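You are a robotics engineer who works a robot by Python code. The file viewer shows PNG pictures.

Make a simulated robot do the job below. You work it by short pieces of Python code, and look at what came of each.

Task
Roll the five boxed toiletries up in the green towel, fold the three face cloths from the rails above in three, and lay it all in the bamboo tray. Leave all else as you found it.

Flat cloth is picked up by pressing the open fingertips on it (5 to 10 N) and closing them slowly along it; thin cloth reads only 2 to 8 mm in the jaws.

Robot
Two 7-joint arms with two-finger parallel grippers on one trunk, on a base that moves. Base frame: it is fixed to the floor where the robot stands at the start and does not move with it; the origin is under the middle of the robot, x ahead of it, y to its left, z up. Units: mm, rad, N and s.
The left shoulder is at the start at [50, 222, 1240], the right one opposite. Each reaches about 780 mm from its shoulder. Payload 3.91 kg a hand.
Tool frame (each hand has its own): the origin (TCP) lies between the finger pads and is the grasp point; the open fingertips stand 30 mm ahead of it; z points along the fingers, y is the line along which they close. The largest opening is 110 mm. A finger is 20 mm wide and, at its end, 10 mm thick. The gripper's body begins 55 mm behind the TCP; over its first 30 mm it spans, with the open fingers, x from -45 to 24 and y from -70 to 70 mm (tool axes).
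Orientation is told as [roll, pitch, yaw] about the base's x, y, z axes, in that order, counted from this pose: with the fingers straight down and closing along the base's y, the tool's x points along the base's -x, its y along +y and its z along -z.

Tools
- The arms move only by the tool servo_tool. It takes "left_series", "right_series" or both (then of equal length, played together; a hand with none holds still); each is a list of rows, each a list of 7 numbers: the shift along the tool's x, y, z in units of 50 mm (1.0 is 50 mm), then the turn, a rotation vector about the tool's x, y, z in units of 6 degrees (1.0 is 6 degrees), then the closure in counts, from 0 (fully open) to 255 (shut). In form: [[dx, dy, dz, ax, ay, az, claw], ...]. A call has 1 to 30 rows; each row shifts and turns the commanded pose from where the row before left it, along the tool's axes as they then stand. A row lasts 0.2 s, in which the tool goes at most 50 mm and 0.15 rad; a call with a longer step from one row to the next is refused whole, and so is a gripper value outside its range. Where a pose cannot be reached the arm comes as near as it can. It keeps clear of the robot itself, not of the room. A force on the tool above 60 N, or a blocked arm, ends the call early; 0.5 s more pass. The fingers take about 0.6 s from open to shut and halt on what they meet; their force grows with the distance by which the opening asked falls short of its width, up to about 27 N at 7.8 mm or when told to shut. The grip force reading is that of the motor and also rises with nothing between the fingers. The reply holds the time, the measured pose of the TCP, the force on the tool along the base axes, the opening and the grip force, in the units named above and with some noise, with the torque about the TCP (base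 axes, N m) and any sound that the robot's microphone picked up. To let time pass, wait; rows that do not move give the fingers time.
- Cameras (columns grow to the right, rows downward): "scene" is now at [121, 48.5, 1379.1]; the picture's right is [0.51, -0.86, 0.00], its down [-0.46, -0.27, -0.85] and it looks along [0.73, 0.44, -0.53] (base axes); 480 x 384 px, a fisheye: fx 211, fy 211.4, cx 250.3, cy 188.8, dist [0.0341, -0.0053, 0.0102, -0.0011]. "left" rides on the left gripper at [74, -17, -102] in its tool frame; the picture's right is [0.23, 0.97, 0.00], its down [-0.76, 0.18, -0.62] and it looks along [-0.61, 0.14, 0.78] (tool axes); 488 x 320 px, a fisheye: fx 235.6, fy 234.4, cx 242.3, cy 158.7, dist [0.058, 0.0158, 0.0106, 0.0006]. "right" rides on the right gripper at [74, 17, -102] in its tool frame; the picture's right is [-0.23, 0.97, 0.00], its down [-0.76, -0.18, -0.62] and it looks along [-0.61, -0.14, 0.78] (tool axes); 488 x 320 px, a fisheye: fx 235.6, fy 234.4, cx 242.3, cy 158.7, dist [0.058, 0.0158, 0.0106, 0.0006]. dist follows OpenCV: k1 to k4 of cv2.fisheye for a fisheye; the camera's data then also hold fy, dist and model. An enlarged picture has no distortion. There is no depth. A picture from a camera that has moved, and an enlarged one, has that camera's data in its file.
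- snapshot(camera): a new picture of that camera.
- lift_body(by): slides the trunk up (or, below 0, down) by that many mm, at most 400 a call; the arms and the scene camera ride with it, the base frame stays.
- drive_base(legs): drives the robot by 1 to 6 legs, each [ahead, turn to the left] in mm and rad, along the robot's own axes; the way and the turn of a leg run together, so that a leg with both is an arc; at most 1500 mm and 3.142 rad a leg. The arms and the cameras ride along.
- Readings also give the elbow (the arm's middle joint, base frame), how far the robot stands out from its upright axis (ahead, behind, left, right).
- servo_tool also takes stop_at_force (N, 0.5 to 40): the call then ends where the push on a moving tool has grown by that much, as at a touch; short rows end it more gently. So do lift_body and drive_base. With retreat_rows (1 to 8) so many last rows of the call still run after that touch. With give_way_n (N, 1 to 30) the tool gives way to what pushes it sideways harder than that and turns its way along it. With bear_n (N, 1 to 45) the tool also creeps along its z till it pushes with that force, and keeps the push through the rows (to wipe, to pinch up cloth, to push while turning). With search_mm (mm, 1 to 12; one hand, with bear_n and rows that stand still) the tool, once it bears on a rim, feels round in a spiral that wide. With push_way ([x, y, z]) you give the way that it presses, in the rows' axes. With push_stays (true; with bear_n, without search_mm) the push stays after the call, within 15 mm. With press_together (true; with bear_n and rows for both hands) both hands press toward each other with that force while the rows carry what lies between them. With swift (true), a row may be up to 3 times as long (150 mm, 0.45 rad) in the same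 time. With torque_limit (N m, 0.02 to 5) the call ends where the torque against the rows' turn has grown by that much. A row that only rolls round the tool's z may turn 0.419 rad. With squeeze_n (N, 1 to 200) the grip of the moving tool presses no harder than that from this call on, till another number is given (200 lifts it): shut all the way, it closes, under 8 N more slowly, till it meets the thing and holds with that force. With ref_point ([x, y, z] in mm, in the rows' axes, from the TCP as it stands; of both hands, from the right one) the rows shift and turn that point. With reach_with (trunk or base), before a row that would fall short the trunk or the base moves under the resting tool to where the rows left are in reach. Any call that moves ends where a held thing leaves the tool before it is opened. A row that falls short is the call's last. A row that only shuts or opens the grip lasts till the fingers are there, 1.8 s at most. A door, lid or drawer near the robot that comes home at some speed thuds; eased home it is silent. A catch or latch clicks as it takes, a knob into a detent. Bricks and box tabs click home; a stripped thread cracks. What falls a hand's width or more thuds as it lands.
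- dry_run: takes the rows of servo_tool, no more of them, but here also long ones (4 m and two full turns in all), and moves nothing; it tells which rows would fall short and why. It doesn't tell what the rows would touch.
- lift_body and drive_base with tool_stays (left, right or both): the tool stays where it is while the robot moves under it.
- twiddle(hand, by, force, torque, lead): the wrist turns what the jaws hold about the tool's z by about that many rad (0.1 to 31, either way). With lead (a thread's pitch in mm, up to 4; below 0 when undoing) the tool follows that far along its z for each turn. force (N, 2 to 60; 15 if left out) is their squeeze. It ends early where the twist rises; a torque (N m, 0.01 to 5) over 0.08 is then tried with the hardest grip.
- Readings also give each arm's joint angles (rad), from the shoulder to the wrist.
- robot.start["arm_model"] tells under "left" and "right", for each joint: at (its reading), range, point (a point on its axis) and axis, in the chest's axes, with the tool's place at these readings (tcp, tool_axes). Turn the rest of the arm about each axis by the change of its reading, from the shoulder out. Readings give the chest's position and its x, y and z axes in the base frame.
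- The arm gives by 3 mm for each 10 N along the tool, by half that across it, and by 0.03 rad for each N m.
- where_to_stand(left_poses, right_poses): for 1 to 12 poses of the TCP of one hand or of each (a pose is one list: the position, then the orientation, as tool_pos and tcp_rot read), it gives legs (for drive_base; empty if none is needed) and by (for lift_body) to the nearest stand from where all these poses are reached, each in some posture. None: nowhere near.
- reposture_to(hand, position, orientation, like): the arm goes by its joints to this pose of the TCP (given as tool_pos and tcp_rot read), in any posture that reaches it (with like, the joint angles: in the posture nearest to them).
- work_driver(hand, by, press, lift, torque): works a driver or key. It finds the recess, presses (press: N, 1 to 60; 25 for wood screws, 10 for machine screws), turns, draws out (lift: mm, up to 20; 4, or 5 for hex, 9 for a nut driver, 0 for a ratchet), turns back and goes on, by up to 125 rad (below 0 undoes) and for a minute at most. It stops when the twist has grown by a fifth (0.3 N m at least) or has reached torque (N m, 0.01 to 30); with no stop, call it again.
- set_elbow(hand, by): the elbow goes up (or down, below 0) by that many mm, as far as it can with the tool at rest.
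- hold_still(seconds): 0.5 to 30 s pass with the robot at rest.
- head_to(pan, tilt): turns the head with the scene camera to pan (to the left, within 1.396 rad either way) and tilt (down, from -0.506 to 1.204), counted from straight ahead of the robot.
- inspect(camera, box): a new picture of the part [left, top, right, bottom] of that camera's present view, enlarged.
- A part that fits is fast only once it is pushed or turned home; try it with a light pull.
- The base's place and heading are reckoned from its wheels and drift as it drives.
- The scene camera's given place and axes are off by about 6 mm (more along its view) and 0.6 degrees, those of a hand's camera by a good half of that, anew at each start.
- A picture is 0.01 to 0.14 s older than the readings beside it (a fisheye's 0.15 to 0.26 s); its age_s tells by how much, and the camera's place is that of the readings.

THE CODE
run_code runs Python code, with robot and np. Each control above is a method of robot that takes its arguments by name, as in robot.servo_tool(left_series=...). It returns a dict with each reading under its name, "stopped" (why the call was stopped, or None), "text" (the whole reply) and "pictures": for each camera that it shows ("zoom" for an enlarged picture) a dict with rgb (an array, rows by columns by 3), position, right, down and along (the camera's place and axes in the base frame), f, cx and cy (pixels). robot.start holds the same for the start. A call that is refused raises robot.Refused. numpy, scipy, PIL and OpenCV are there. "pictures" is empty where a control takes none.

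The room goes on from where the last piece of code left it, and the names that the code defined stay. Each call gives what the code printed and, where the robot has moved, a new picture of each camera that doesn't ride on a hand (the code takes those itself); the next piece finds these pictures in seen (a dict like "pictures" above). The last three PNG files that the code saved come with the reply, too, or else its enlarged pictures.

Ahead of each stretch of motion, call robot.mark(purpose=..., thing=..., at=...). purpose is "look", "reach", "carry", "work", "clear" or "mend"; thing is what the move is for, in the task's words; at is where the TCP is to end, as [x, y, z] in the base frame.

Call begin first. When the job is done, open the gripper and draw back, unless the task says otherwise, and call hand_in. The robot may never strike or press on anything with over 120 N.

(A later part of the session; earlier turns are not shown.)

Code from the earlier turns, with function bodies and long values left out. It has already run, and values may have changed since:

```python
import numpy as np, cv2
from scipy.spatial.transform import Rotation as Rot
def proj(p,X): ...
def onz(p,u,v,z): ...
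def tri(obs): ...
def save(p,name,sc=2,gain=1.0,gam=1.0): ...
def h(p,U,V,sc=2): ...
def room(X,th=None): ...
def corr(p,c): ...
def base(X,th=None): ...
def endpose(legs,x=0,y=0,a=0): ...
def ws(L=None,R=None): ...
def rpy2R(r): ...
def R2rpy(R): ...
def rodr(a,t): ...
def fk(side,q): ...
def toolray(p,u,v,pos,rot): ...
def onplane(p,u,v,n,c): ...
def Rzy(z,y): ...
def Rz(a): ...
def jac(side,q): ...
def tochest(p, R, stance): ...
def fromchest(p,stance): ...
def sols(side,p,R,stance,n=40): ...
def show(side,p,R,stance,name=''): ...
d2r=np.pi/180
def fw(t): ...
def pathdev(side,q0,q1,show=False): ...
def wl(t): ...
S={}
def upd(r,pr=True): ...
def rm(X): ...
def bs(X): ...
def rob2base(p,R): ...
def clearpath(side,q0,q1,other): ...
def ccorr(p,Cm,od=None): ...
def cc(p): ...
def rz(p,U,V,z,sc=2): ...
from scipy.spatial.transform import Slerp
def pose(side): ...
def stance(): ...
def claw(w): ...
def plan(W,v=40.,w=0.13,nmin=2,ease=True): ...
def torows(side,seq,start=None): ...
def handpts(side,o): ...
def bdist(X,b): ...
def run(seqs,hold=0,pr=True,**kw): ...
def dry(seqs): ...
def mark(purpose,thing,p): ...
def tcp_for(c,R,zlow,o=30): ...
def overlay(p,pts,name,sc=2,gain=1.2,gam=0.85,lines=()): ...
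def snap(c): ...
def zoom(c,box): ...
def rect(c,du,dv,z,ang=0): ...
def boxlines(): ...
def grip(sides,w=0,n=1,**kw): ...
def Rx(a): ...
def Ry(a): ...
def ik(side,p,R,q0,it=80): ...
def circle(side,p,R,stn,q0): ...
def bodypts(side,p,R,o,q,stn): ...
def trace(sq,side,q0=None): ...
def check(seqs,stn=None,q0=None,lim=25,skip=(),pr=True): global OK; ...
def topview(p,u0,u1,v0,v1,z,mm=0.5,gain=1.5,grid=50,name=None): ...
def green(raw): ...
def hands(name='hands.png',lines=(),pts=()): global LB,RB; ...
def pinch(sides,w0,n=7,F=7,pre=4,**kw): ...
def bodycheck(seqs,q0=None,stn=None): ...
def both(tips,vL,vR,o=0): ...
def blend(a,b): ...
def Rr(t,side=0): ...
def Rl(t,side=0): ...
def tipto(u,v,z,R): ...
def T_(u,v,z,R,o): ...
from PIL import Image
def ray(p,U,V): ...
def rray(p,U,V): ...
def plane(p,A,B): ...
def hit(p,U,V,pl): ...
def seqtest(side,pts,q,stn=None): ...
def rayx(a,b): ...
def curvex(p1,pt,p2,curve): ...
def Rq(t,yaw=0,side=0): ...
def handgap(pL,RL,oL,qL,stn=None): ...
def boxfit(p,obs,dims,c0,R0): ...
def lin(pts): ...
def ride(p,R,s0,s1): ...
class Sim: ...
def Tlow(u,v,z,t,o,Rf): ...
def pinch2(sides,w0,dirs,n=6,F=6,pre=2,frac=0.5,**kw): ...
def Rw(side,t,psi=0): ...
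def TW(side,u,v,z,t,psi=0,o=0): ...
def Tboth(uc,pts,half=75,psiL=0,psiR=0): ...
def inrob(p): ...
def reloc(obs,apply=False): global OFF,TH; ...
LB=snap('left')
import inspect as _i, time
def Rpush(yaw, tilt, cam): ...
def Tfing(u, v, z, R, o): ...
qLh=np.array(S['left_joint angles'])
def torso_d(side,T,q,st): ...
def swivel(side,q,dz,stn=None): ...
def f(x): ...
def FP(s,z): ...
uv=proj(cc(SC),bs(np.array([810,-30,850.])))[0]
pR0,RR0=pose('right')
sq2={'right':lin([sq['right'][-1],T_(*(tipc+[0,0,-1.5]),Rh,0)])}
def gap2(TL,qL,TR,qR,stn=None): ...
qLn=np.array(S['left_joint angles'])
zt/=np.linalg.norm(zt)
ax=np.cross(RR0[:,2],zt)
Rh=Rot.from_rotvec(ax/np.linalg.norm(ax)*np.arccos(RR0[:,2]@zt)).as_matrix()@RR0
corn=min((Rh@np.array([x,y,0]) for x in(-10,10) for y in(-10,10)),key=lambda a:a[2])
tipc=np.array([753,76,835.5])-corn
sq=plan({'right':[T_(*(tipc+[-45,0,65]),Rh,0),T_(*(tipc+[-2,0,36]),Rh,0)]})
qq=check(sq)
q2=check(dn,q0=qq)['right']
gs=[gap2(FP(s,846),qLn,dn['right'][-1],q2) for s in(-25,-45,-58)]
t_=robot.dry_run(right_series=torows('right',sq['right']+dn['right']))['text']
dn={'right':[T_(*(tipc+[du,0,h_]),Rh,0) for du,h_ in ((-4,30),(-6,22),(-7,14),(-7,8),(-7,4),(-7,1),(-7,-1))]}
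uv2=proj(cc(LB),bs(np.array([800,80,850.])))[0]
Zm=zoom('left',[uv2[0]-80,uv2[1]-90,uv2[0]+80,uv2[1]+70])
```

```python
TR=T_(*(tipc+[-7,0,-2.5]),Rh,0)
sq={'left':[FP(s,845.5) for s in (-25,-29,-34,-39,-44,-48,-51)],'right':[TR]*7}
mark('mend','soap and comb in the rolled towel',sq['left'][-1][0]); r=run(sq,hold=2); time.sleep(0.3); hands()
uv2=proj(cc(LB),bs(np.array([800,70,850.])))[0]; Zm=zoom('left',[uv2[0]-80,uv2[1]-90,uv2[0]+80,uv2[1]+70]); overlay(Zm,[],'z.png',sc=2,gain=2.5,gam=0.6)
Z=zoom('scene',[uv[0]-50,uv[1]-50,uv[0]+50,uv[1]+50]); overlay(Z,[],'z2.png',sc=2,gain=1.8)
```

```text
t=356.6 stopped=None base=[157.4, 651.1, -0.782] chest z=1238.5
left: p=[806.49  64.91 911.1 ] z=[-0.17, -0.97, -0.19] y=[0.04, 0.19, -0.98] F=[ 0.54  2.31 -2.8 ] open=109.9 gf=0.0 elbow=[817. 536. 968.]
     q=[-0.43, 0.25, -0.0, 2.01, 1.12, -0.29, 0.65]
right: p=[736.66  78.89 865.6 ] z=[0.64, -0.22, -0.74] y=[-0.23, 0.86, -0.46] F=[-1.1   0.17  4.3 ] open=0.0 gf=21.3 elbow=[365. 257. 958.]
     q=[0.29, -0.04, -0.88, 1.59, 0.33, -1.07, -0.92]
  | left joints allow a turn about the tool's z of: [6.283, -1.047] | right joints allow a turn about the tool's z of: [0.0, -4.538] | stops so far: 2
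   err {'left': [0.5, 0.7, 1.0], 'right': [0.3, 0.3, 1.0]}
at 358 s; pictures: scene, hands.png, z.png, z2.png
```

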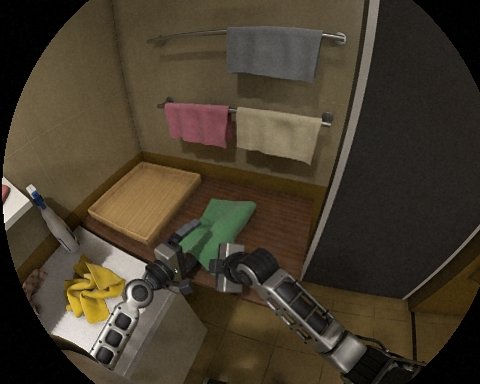

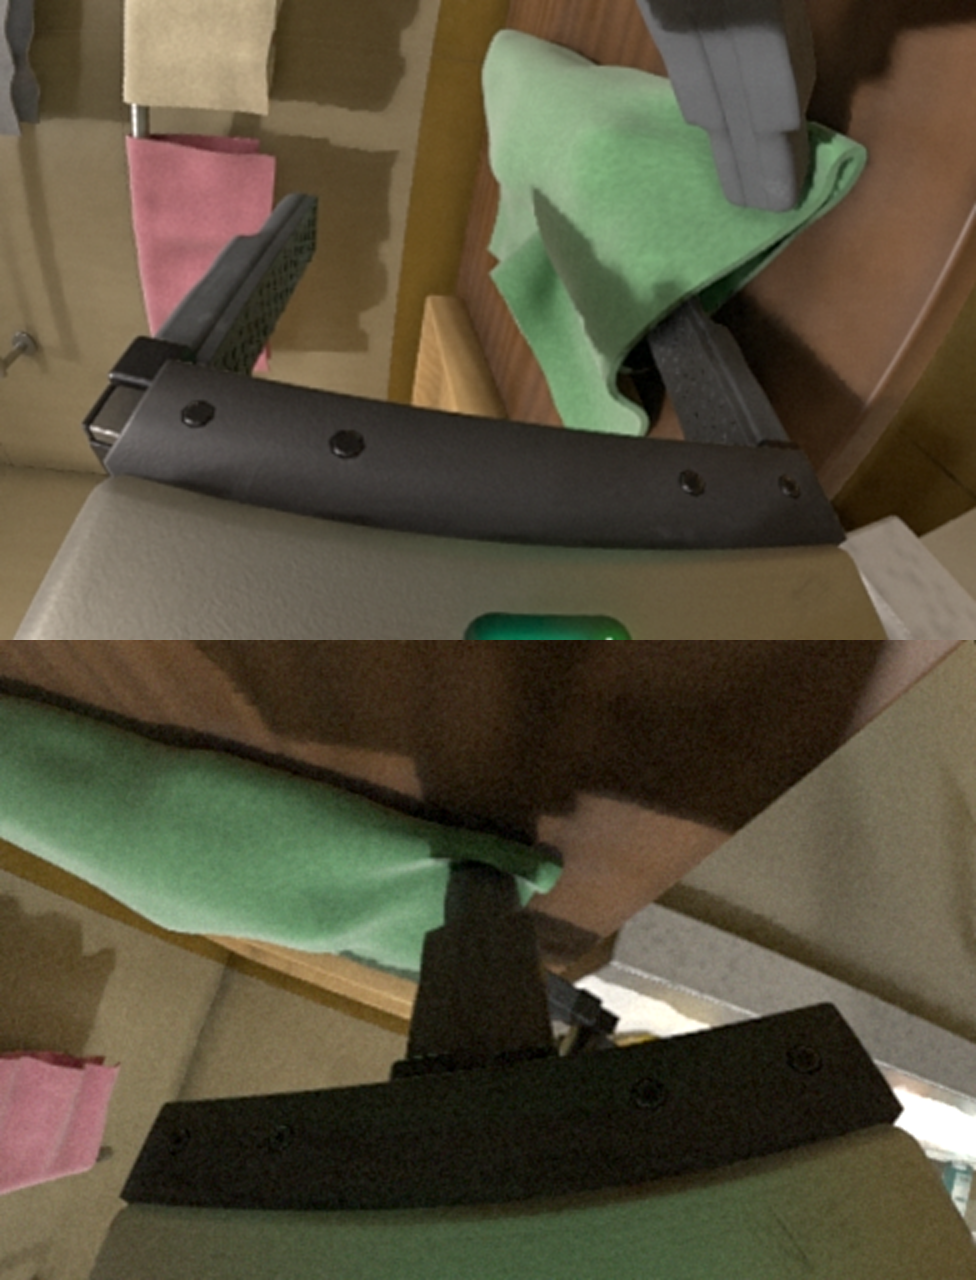

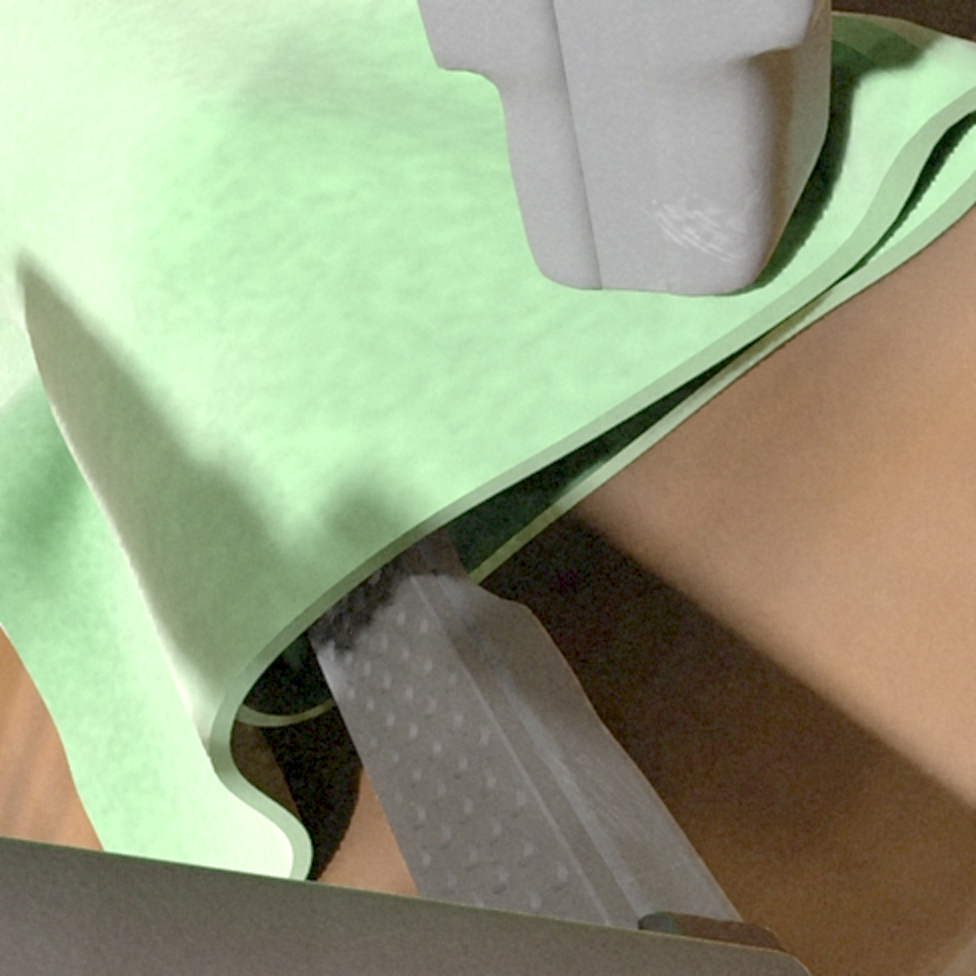

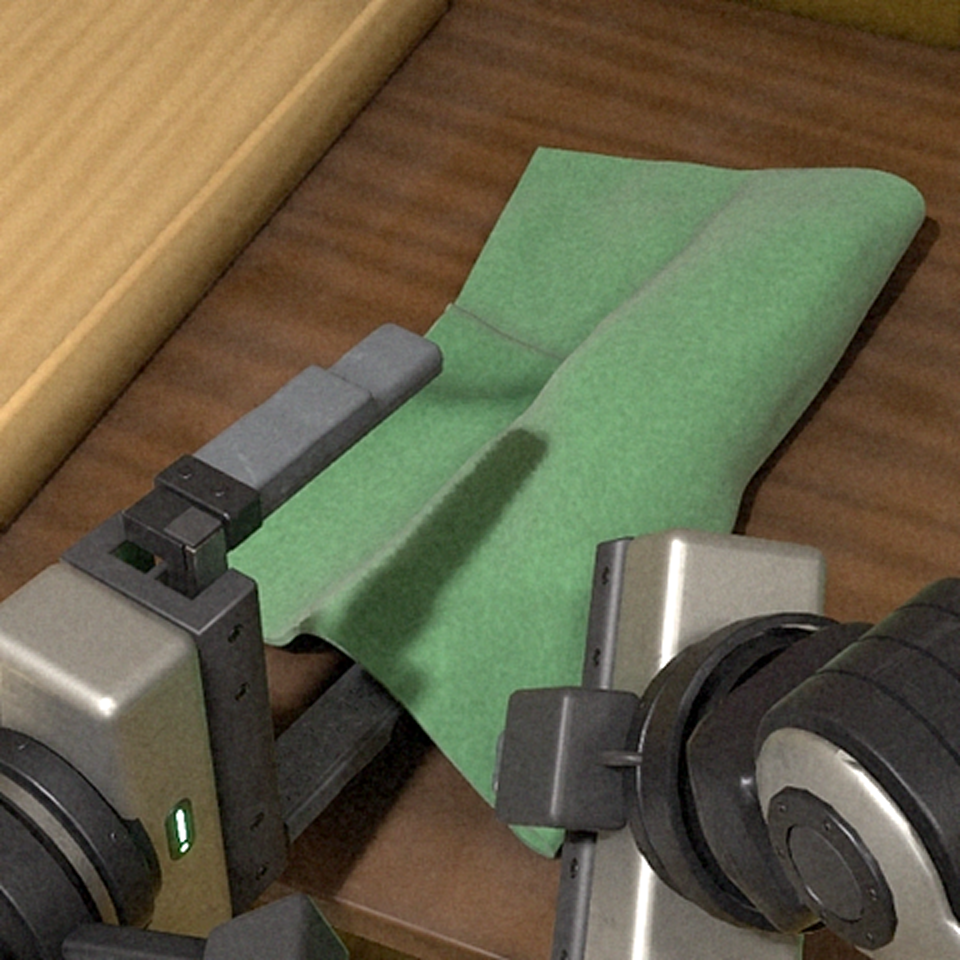

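View /workdir/runs/start0/top.png

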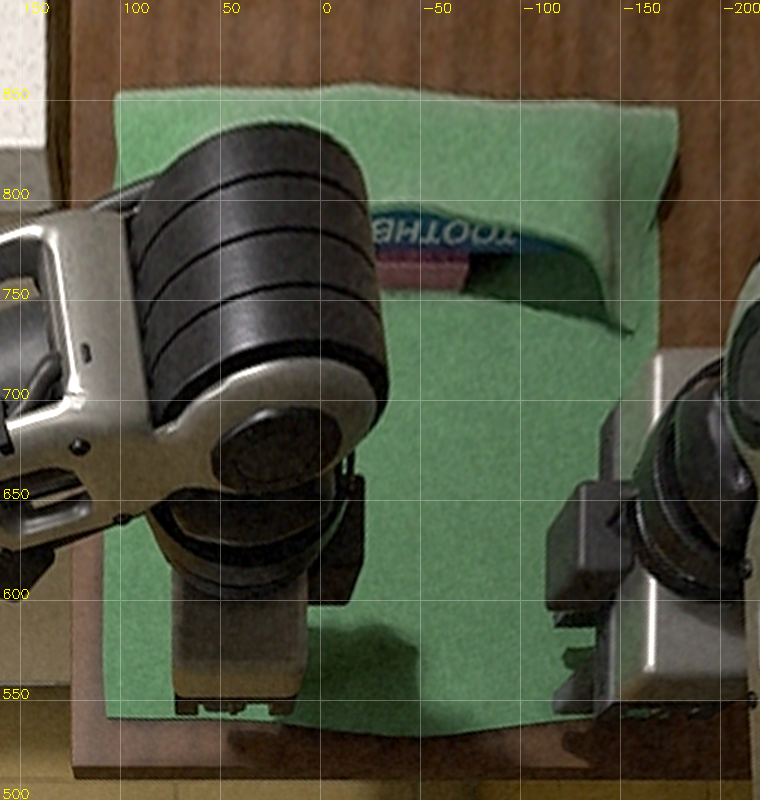

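```python
ims=[]
for n in ['top','z1','z3','za','zb','zc','zd','l','ends']:
    im=np.array(Image.open(n+'.png').convert('RGB')); s=520/max(im.shape[:2]); im=cv2.resize(im,None,fx=s,fy=s,interpolation=cv2.INTER_AREA); c=np.zeros((520,520,3),np.uint8); c[:im.shape[0],:im.shape[1]]=im[:520,:520]
    ims.append(cv2.putText(c,n,(5,20),0,.7,(255,255,0),2))
Image.fromarray(np.vstack([np.hstack(ims[i:i+3]) for i in (0,3,6)])).save('old.png')
print('floor edge',[rz(Zm,U,V,832).round() for U,V in((970,205),(800,330),(650,440),(560,520),(480,580))])
```

```text
floor edge [array([750.,  94., 832.]), array([764.,  86., 832.]), array([780.,  77., 832.]), array([793.,  71., 832.]), array([805.,  64., 832.])]
at 358 s; pictures: old.png
```

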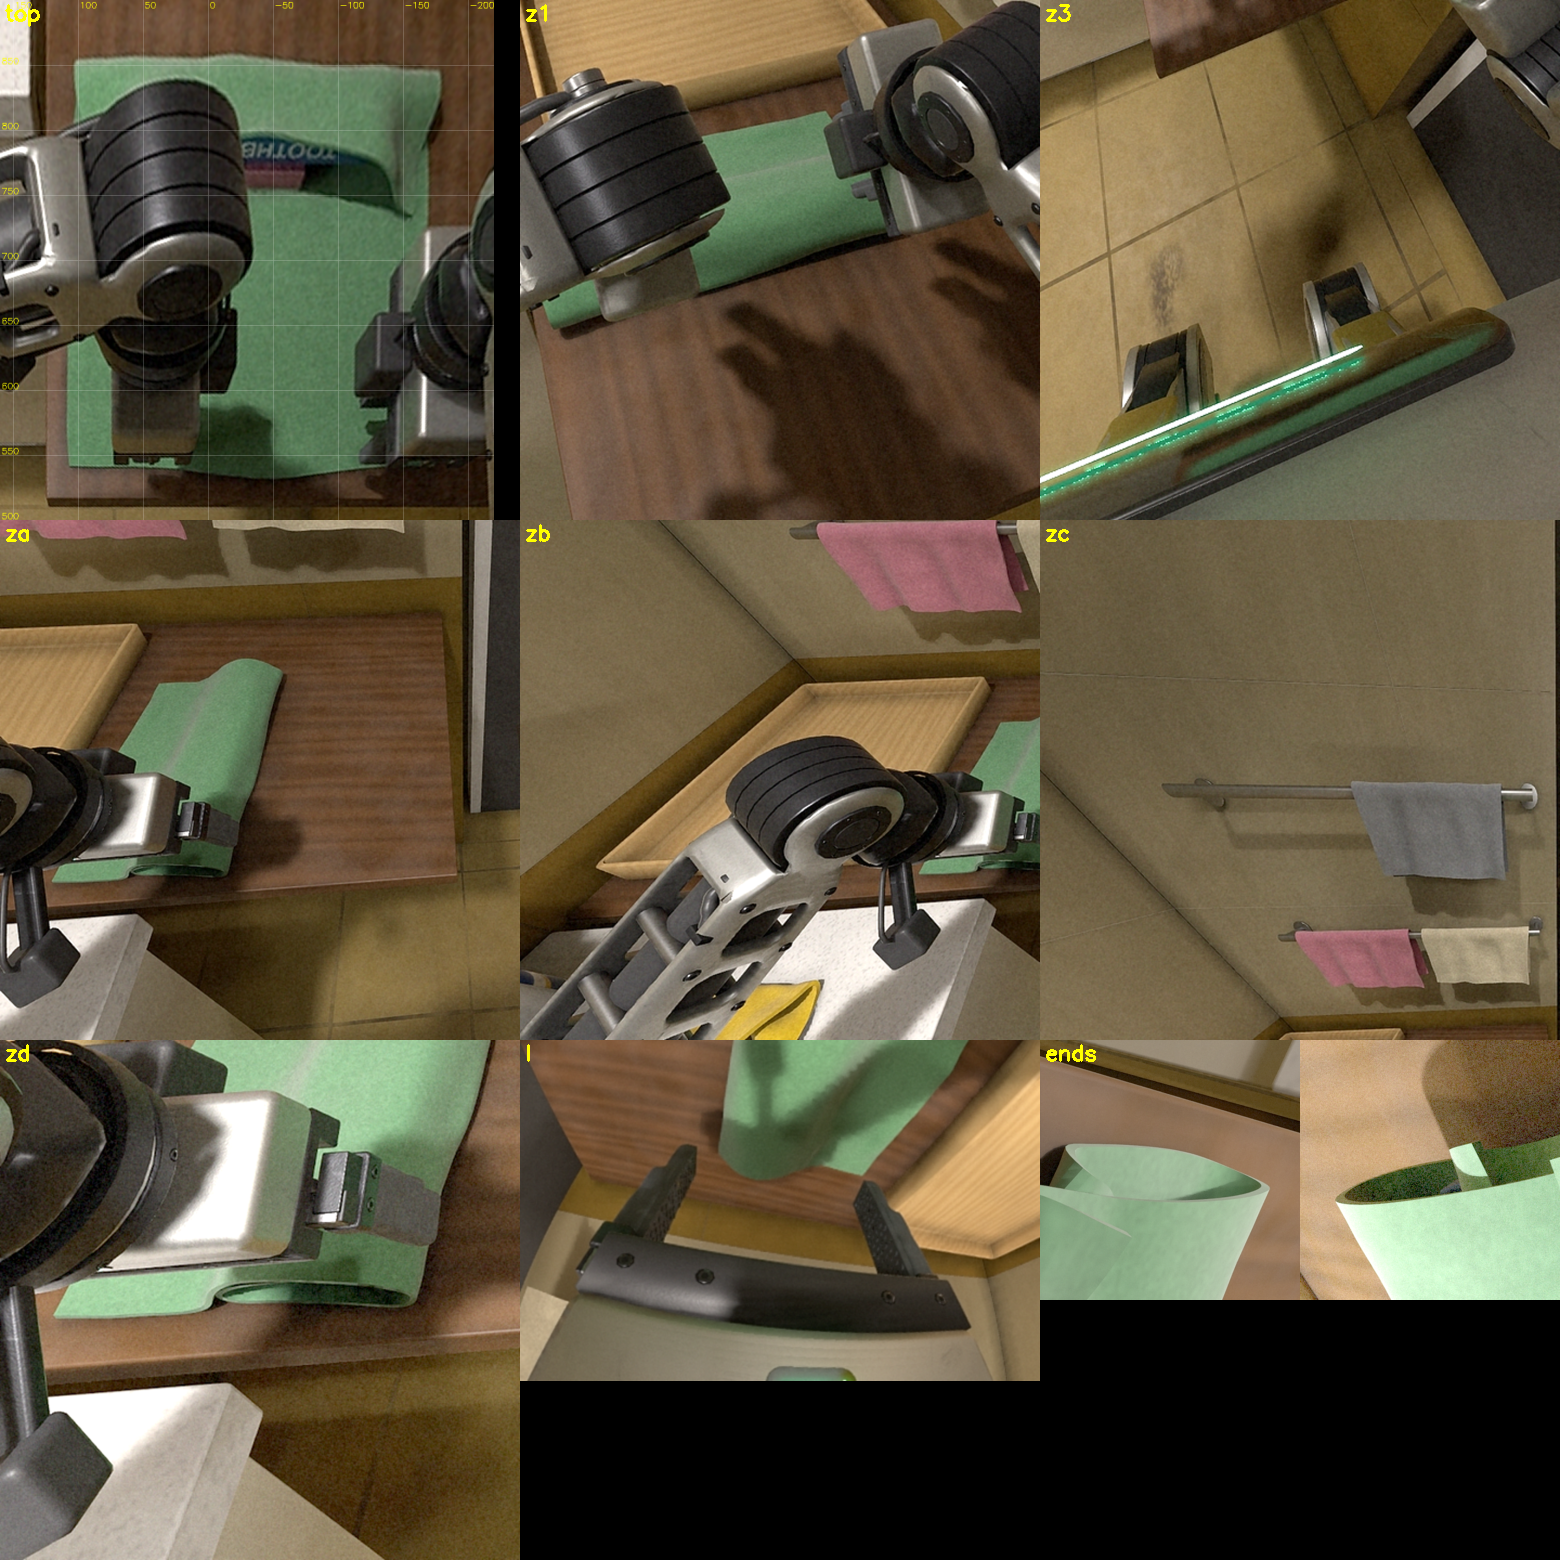

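```python
sq=plan({'right':[T_(*(tipc+[-12,0,22]),Rh,0),T_(*(tipc+[-50,5,58]),Rh,20),T_(600,105,915,Rh,45)]},v=[20,35,45]); check(sq); 
mark('clear','green towel',sq['right'][-1][0]); r=run(sq,hold=0); time.sleep(0.3); hands()
Zm=zoom('left',[uv2[0]-80,uv2[1]-90,uv2[0]+80,uv2[1]+70]); overlay(Zm,[],'z.png',sc=2,gain=2.5,gam=0.6)
Z=zoom('scene',[uv[0]-50,uv[1]-50,uv[0]+50,uv[1]+50]); overlay(Z,[],'z2.png',sc=2,gain=1.8)
```

```text
right rows 7 ikerr 0.0001 margin 0.26 J 4 q [0.1, 0.38, -0.68, 2.25, 0.53, -1.32, -0.9] elbow [233. 290. 960.]
     {('tip', 'table'): (12.0, 0)}
t=359.9 stopped=None base=[157.4, 651.1, -0.782] chest z=1238.8
left: p=[806.51  64.77 911.  ] z=[-0.17, -0.97, -0.19] y=[0.04, 0.18, -0.98] F=[ 0.02  1.58 -2.4 ] open=109.9 gf=0.0 elbow=[819. 536. 969.]
     q=[-0.43, 0.26, -0.0, 2.0, 1.13, -0.29, 0.65]
right: p=[580.46 112.23 935.9 ] z=[0.64, -0.22, -0.73] y=[-0.22, 0.86, -0.46] F=[-0.37  1.37 -1.5 ] open=45.1 gf=0.1 elbow=[232. 293. 960.]
     q=[0.09, 0.38, -0.68, 2.25, 0.53, -1.3, -0.91]
  | right joints allow a turn about the tool's z of: [1.047, -4.189] | stops so far: 2
   err {'right': [-0.3, 0.6, -1.2]}
at 360 s; pictures: scene, hands.png, z.png, z2.png
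```

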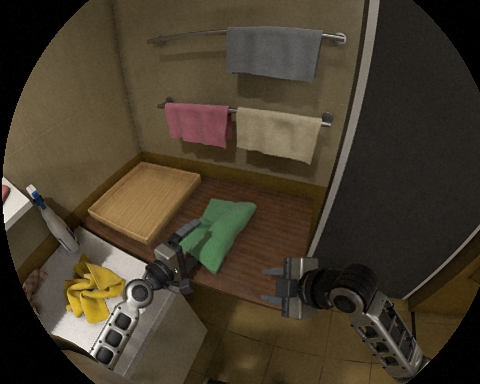

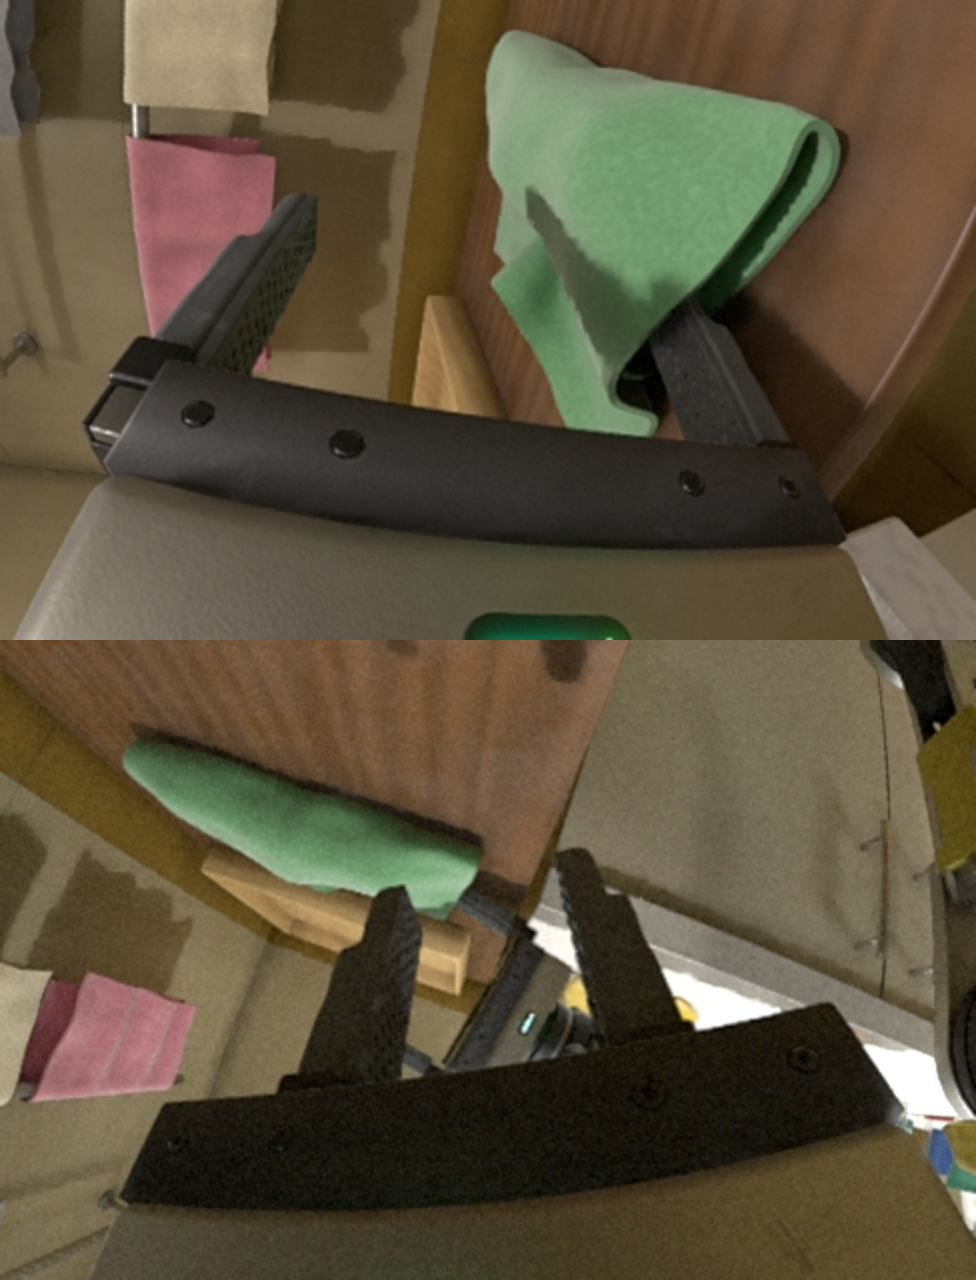

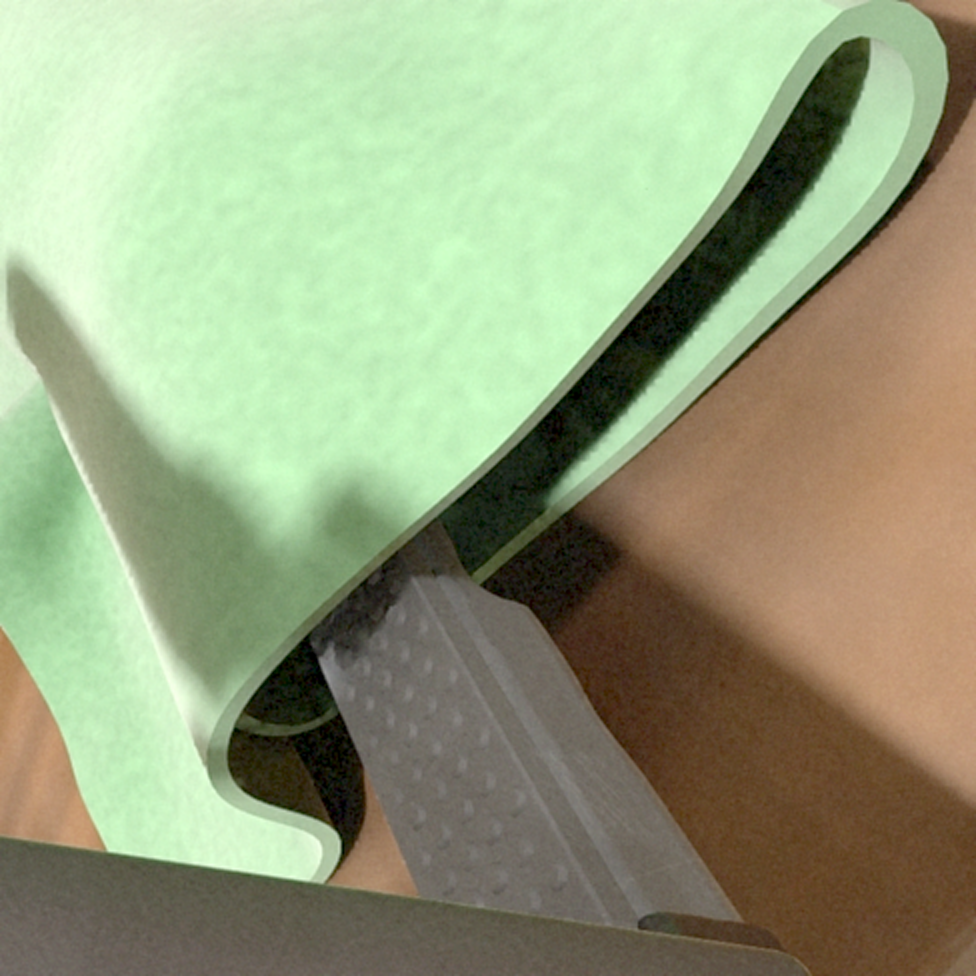

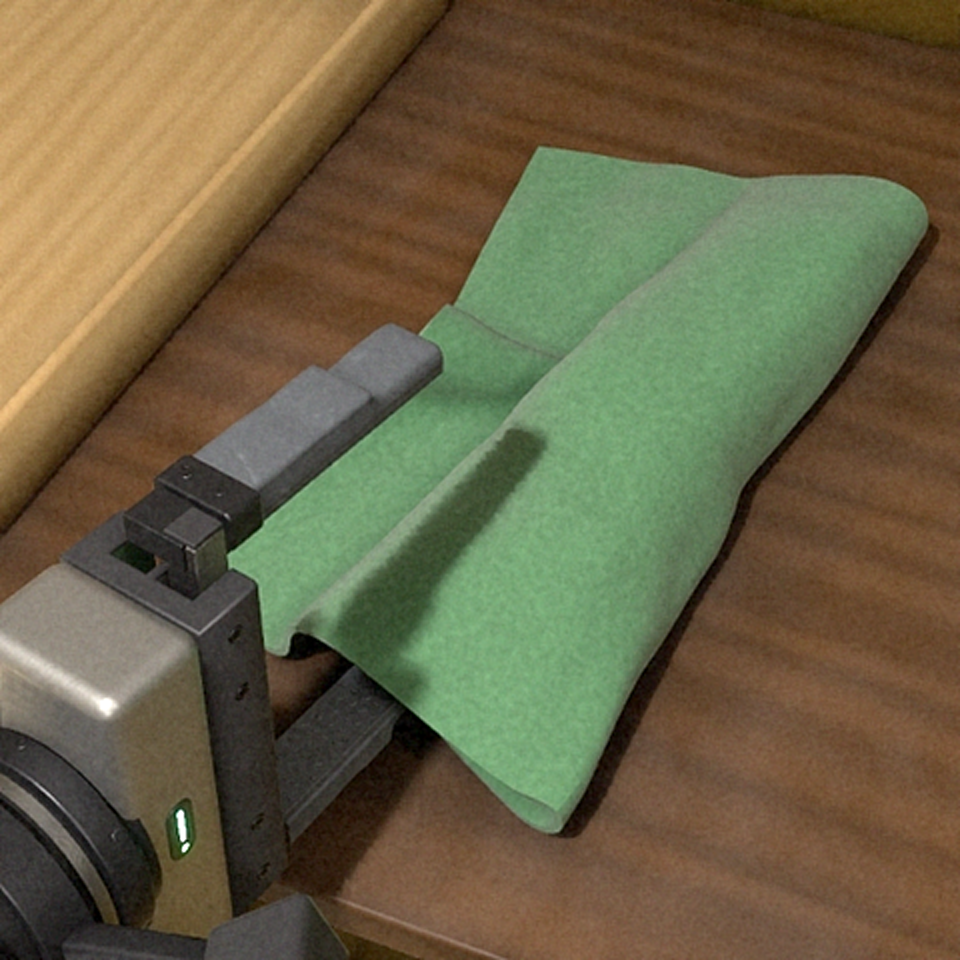

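```python
sq=plan({'left':[FP(-30,845.5),FP(0,846),FP(25,849)]},v=[14,20,25]); check(sq)
mark('clear','rolled green towel',sq['left'][-1][0]); r=run(sq,hold=0); time.sleep(0.3); hands()
uv2=proj(cc(LB),bs(np.array([795,60,848.])))[0]; Zm=zoom('left',[uv2[0]-60,uv2[1]-65,uv2[0]+60,uv2[1]+55]); overlay(Zm,[],'z.png',sc=2,gain=3,gam=0.6)
Z=zoom('scene',[uv[0]-50,uv[1]-50,uv[0]+50,uv[1]+50]); topview(Z,680,950,-230,140,845,mm=0.4,name='tv.png',gain=1.8);
```

```text
left rows 6 ikerr 0.0001 margin 0.38 J 4 q [-0.68, 0.7, -0.17, 2.13, 1.42, 0.17, 0.61] elbow [ 926.  583. 1048.]
     {('tip', 'table'): (10.6, 1), ('fing', 'table'): (11.5, 1), ('car', 'table'): (22.7, 0), ('car', 'counter'): (22.3, 1), ('fing', 'counter'): (15.1, 4), ('tip', 'counter'): (24.4, 5)}
t=362.0 stopped=None base=[157.4, 651.1, -0.782] chest z=1238.8
left: p=[816.29 139.56 913.5 ] z=[-0.17, -0.97, -0.2] y=[0.03, 0.19, -0.98] F=[ 0.36 -1.73 -2.3 ] open=109.9 gf=0.0 elbow=[ 917.  588. 1045.]
     q=[-0.7, 0.66, -0.13, 2.14, 1.4, 0.13, 0.61]
right: p=[580.35 112.43 935.8 ] z=[0.64, -0.22, -0.73] y=[-0.22, 0.86, -0.46] F=[-0.25  1.03 -1.3 ] open=45.1 gf=0.1 elbow=[232. 293. 960.]
     q=[0.09, 0.38, -0.68, 2.25, 0.52, -1.31, -0.91]
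  | left joints allow a turn about the tool's z of: [6.283, -2.443] | stops so far: 2
   err {'left': [-0.3, 0.1, -0.1]}
at 362 s; pictures: scene, hands.png, z.png, tv.png
```

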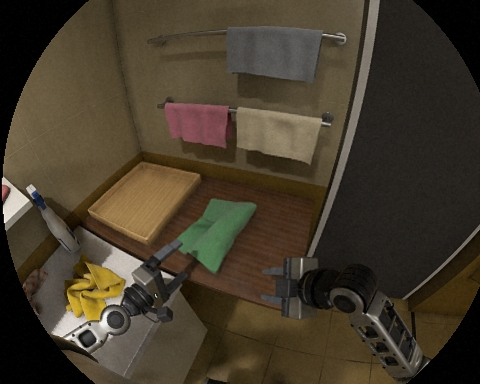

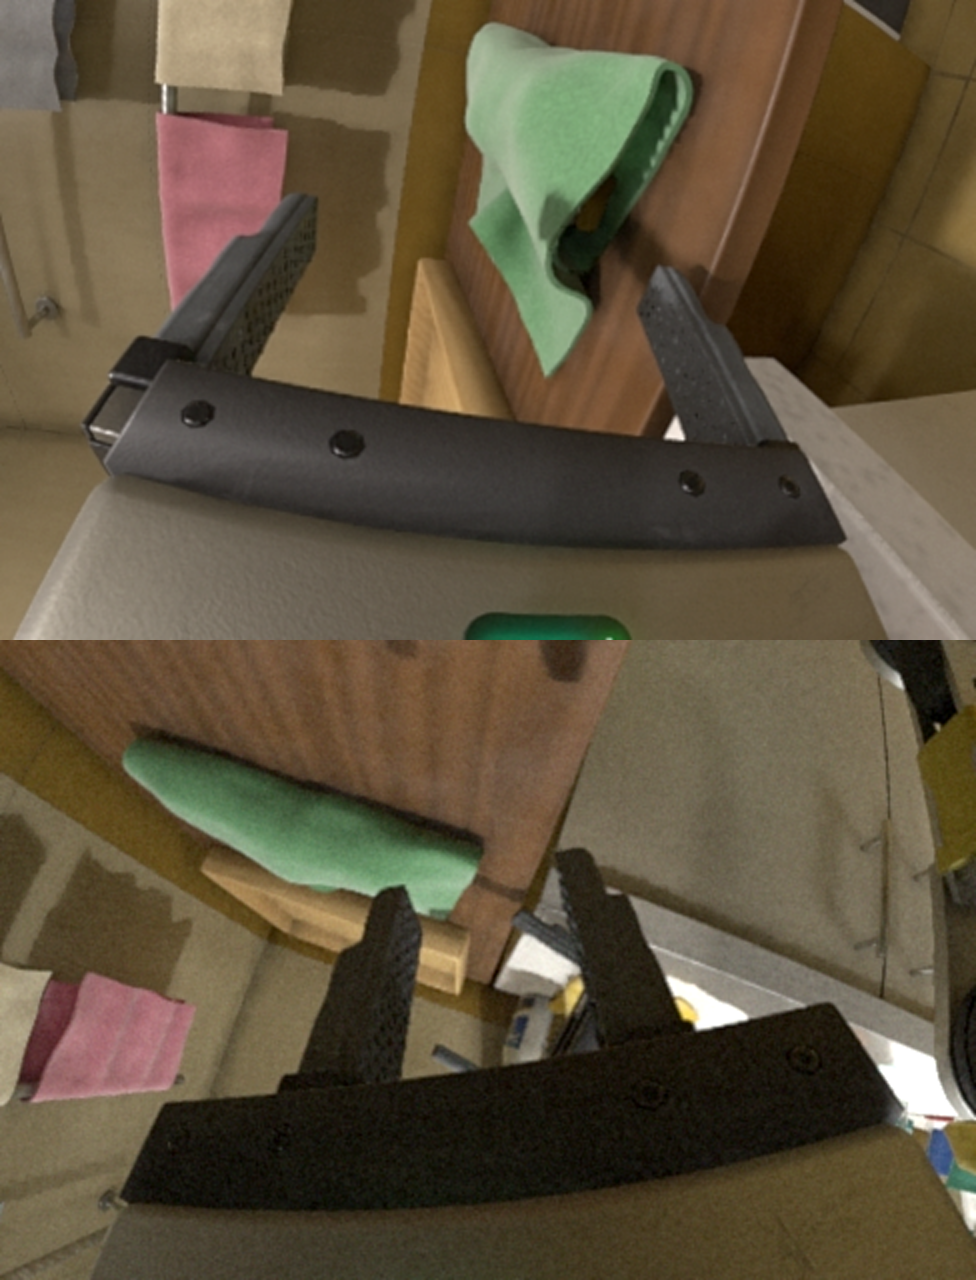

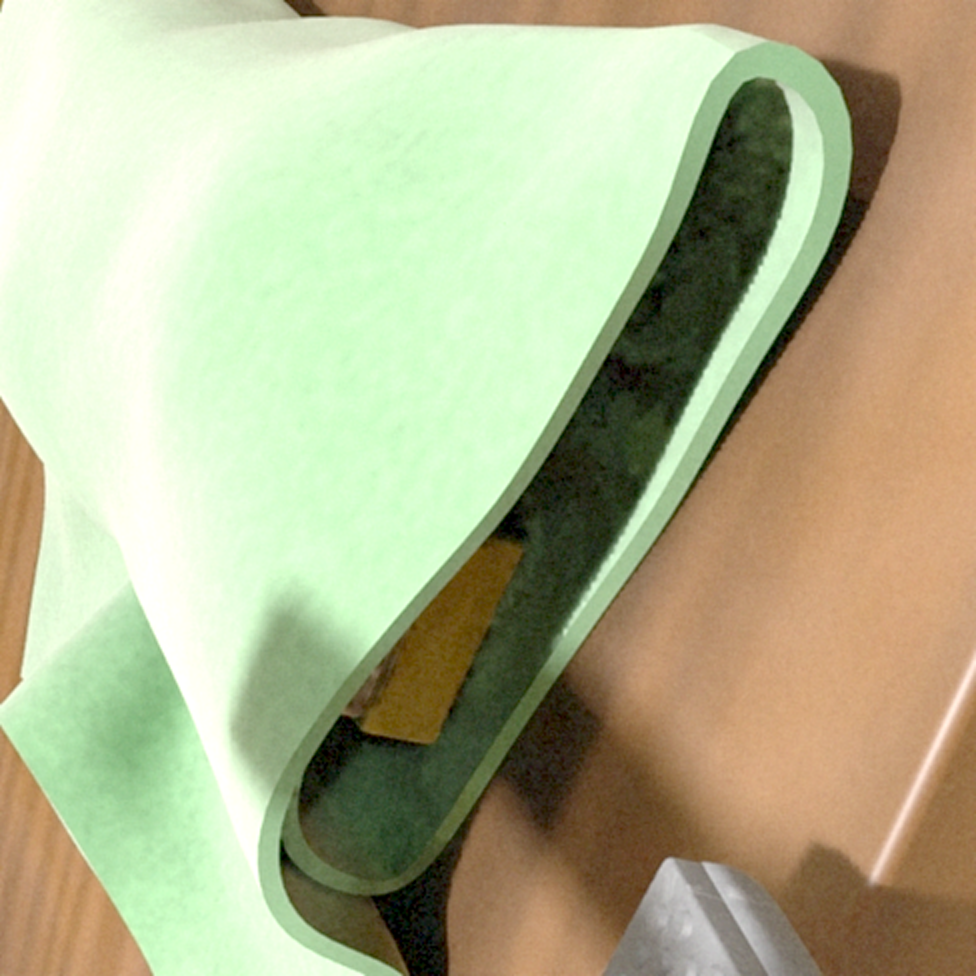

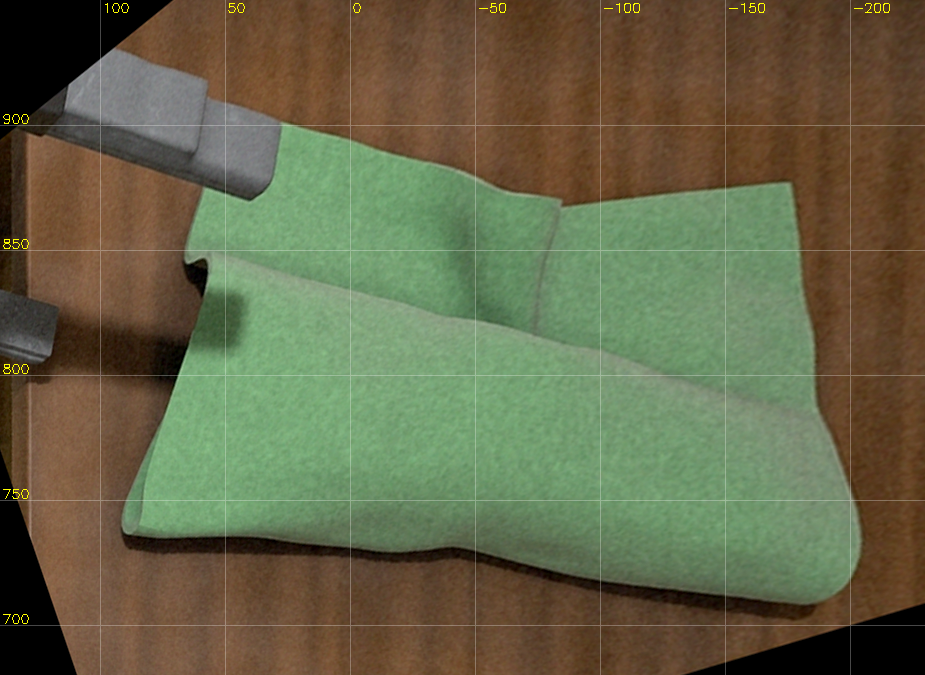

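```python
h0=stance()[2]; stA=(stance()[0]+160*np.cos(h0),stance()[1]+160*np.sin(h0),h0,1239); print(np.round(stA,2))
Rg_=Rz(-10*d2r)@Rl(0,-12); G=np.array([771.,-66.])
above=T_(G[0],G[1]+6,912,Rg_,110); pb,Rb2=ride(above[0],above[1],stA,stance()); print(pb)
sl=Slerp([0,1],Rot.from_matrix([pose('left')[1],Rb2]))
sq=plan({'left':[(np.array([800,130,930.]),sl(0.4).as_matrix(),110),(pb,Rb2,110)]}); qq=check(sq,lim=60,skip=('counter','yellow','trayN','trayL')); trace(sq,'left')
print([min((round(X[2]),round(X[1])) for n,X,r_ in bodypts('left',*T,qLh,stance()) if n in('tip','fing','car')) for T in sq['left']])
print('gap to right',min(gap2(T,qq['left'],pose('right')+(45,),np.array(S['right_joint angles'])) for T in sq['left']))
q=qq['left']; 
way=[above,T_(G[0],G[1],840,Rg_,110),T_(G[0],G[1],840,Rg_,50),T_(G[0],G[1],890,Rz(-10*d2r)@Rl(0,-2),50),T_(790,-66,950,Rz(-20*d2r)@Rl(0,0),50),T_(960,-55,960,Rq(0,30),50),T_(1139,-40,955,Rq(0),50),T_(1139,-35,918,Rq(0),50),T_(1139,-110,878,Rq(-3,0,-6),50),T_(1139,-175,852,Rq(-6,0,-10),50)]
for a,b in zip(way[:-1],way[1:]):
    print((b[0]+30*b[1][:,2]).round(),end=' '); q=check({'left':lin([a,b])},stn=stA,q0={'left':q},lim=45,skip=('table',))['left']
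```

```text
[ 560.68  277.57   -1.4  1239.  ]
[744.96 103.83 941.14]
left rows 16 ikerr 0.0001 margin 0.14 J 6 q [0.41, 0.58, -0.67, 2.2, 0.67, -1.86, 0.58] elbow [ 932.  336. 1011.]
     {('tip', 'table'): (14.9, 0), ('fing', 'table'): (28.5, 0)}
[816. 139. 915.] [-0.7, 0.55, -0.04, 2.15, 1.42, -0.05, 0.5] [ 888.  597. 1032.] 0.0
[814. 138. 918.] [-0.68, 0.35, 0.11, 2.18, 1.29, -0.38, 0.47] [ 835.  600. 1010.] 0.0
[812. 136. 921.] [-0.66, 0.38, 0.13, 2.22, 1.15, -0.49, 0.55] [ 845.  593. 1008.] 0.0
[809. 135. 924.] [-0.62, 0.41, 0.14, 2.25, 1.05, -0.6, 0.61] [ 857.  585. 1007.] 0.0
[805. 133. 927.] [-0.58, 0.46, 0.13, 2.28, 0.97, -0.72, 0.65] [ 871.  574. 1006.] 0.0
[802. 131. 929.] [-0.53, 0.51, 0.11, 2.3, 0.91, -0.82, 0.67] [ 887.  560. 1005.] 0.0
[798. 129. 931.] [-0.46, 0.57, 0.07, 2.31, 0.86, -0.93, 0.69] [ 903.  543. 1006.] 0.0
[793. 126. 933.] [-0.38, 0.62, 0.01, 2.33, 0.83, -1.04, 0.71] [ 919.  523. 1006.] 0.0
[788. 124. 934.] [-0.28, 0.66, -0.06, 2.33, 0.8, -1.16, 0.72] [ 933.  501. 1007.] 0.0
[782. 121. 936.] [-0.17, 0.7, -0.15, 2.33, 0.77, -1.28, 0.72] [ 943.  475. 1008.] 0.0
[776. 118. 937.] [-0.05, 0.71, -0.25, 2.32, 0.75, -1.4, 0.71] [ 949.  448. 1009.] 0.0
[769. 115. 939.] [0.07, 0.7, -0.36, 2.3, 0.74, -1.52, 0.69] [ 951.  420. 1009.] 0.0
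[762. 112. 940.] [0.19, 0.67, -0.46, 2.28, 0.72, -1.64, 0.66] [ 948.  392. 1009.] 0.0
[754. 108. 941.] [0.3, 0.64, -0.56, 2.24, 0.7, -1.75, 0.63] [ 942.  365. 1009.] 0.0
[748. 105. 941.] [0.37, 0.6, -0.63, 2.21, 0.68, -1.83, 0.6] [ 935.  345. 1010.] 0.0
[745. 104. 941.] [0.41, 0.58, -0.67, 2.2, 0.67, -1.86, 0.58] [ 932.  336. 1011.] 0.0
[(845, 122), (847, 129), (849, 131), (852, 132), (856, 133), (859, 133), (864, 133), (868, 131), (873, 129), (879, 125), (885, 121), (891, 116), (897, 110), (903, 104), (908, 99), (910, 96)]
gap to right (65, 'fing', 'tip')
[771. -66. 840.] left rows 3 ikerr 0.0 margin 0.22 J 6 q [0.31, 0.59, -0.74, 2.04, 0.55, -1.64, 0.52] elbow [ 955.  201. 1000.]
     {}
[771. -66. 840.] left rows 1 ikerr 0.0 margin 0.37 J 6 q [0.31, 0.59, -0.74, 2.04, 0.55, -1.64, 0.52] elbow [ 955.  201. 1000.]
     {}
[771. -66. 890.] left rows 2 ikerr 0.0 margin 0.1 J 6 q [0.53, 0.54, -0.76, 2.0, 0.78, -1.91, 0.59] elbow [ 953.  148. 1020.]
     {}
[790. -66. 950.] left rows 3 ikerr 0.0 margin 0.1 J 6 q [0.81, 0.7, -0.91, 2.05, 1.1, -1.91, 0.56] elbow [ 995.  118. 1083.]
     {}
[960. -55. 960.] left rows 6 ikerr 0.0 margin 0.14 J 6 q [0.77, 1.16, -0.8, 1.92, 1.3, -1.68, -0.59] elbow [1069.  211. 1154.]
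     {('elbow', 'shelf'): (-10.2, 5), ('upper', 'shelf'): (7.6, 5)}
[1139.  -40.  955.] left rows 6 ikerr 0.0 margin 0.37 J 6 q [0.77, 1.31, -0.78, 1.42, 1.39, -1.55, -1.71] elbow [1080.  243. 1184.]
     {('fore', 'shelf'): (18.8, 4), ('elbow', 'shelf'): (-42.9, 4), ('upper', 'shelf'): (-1.0, 3)}
[1139.  -35.  918.] left rows 2 ikerr 0.0 margin 0.51 J 6 q [0.7, 1.3, -0.81, 1.4, 1.38, -1.45, -1.71] elbow [1079.  245. 1177.]
     {('fore', 'shelf'): (17.2, 1), ('elbow', 'shelf'): (-43.7, 1), ('upper', 'shelf'): (-1.8, 1)}
[1139. -110.  878.] left rows 3 ikerr 0.0 margin 0.58 J 6 q [0.81, 1.04, -0.81, 1.06, 1.3, -1.37, -1.86] elbow [1055.  183. 1136.]
     {('fore', 'shelf'): (36.1, 0), ('elbow', 'shelf'): (-24.4, 0), ('upper', 'shelf'): (2.1, 0)}
[1139. -175.  852.] left rows 3 ikerr 0.0 margin 0.49 J 4 q [1.01, 0.75, -0.82, 0.53, 1.26, -1.29, -2.12] elbow [1011.  101. 1129.]
     {('elbow', 'shelf'): (42.5, 0), ('upper', 'shelf'): (38.8, 0)}
at 362 s; pictures: none, as the robot has not moved
```

```python
def simway(way,q,stn,side='left',pr=True,skip=('table',),lim=45):
    out=[]
    for a,b in zip(way[:-1],way[1:]):
        if pr: print((b[0]+30*b[1][:,2]).round(),end=' ')
        q=check({side:lin([a,b])},stn=stn,q0={side:q},lim=lim,skip=skip,pr=pr)[side]; out.append(q)
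    return out
Rg_=Rz(-10*d2r)@Rl(0,-18)
def Rc_(yaw,pitch,rollax):
    # roll axis turned by yaw (0 = along v, -90 = along u); pitch: hand tilt along the axis (as at the grip); rollax: tilt about the roll's axis, + = fingers toward the tail side
    return Rz(yaw*d2r)@Ry(-rollax*d2r)@Rl(0,pitch)
print(np.allclose(Rc_(-90,0,0),Rq(0)), Rc_(-90,-6,12)[:,2].round(2))
q0_=np.array([0.31,0.59,-0.74,2.04,0.55,-1.64,0.52])
way=[T_(G[0],G[1],840,Rg_,50),T_(G[0],G[1],885,Rc_(-10,-8,0),50),T_(800,-80,935,Rc_(-35,-8,6),50),T_(900,-90,955,Rc_(-75,-8,16),50),T_(1020,-90,958,Rc_(-90,-6,16),50),T_(1139,-85,955,Rc_(-90,-4,14),50),T_(1139,-85,920,Rc_(-90,-4,12),50),T_(1139,-135,878,Rc_(-90,-4,10),50),T_(1139,-180,852,Rc_(-90,-6,10),50)]
qs=simway(way,q0_,stA)
```

```text
True [-0.1  -0.21 -0.97]
[771. -66. 885.] left rows 2 ikerr 0.0 margin 0.17 J 6 q [0.42, 0.55, -0.7, 2.08, 0.67, -1.84, 0.55] elbow [ 951.  173. 1007.]
     {}
[800. -80. 935.] left rows 4 ikerr 0.0 margin 0.13 J 6 q [0.57, 0.66, -0.71, 2.12, 0.82, -1.88, 0.15] elbow [ 983.  153. 1043.]
     {}
[900. -90. 955.] left rows 6 ikerr 0.0 margin 0.19 J 6 q [0.51, 1.07, -0.58, 2.11, 1.07, -1.48, -0.75] elbow [1056.  222. 1115.]
     {('elbow', 'shelf'): (-9.6, 5), ('upper', 'shelf'): (12.9, 5), ('fore', 'shelf'): (35.5, 5)}
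[1020.  -90.  958.] left rows 5 ikerr 0.0 margin 0.46 J 4 q [0.45, 1.28, -0.49, 1.79, 1.37, -1.32, -1.41] elbow [1076.  257. 1161.]
     {('fore', 'shelf'): (6.3, 4), ('elbow', 'shelf'): (-56.0, 4), ('upper', 'shelf'): (-2.6, 4)}
[1139.  -85.  955.] left rows 4 ikerr 0.0 margin 0.62 J 6 q [0.55, 1.25, -0.48, 1.38, 1.41, -1.39, -1.8] elbow [1075.  246. 1161.]
     {('fore', 'shelf'): (5.4, 0), ('elbow', 'shelf'): (-57.4, 0), ('upper', 'shelf'): (-2.8, 1)}
[1139.  -85.  920.] left rows 2 ikerr 0.0 margin 0.63 J 6 q [0.55, 1.19, -0.51, 1.31, 1.36, -1.37, -1.82] elbow [1070.  237. 1146.]
     {('fore', 'shelf'): (20.1, 0), ('elbow', 'shelf'): (-40.3, 0), ('upper', 'shelf'): (-0.6, 0), ('fore', 'bottle'): (43.0, 1)}
[1139. -135.  878.] left rows 3 ikerr 0.0001 margin 0.62 J 6 q [0.76, 0.94, -0.61, 0.98, 1.19, -1.39, -1.93] elbow [1042.  168. 1117.]
     {('elbow', 'shelf'): (-11.8, 0), ('upper', 'shelf'): (10.6, 0)}
[1139. -180.  852.] left rows 2 ikerr 0.0 margin 0.42 J 4 q [1.01, 0.69, -0.67, 0.46, 1.12, -1.32, -2.17] elbow [1002.   91. 1127.]
     {('tip', 'trayR'): (40.4, 1), ('fing', 'trayR'): (42.5, 1)}
at 362 s; pictures: none, as the robot has not moved
```

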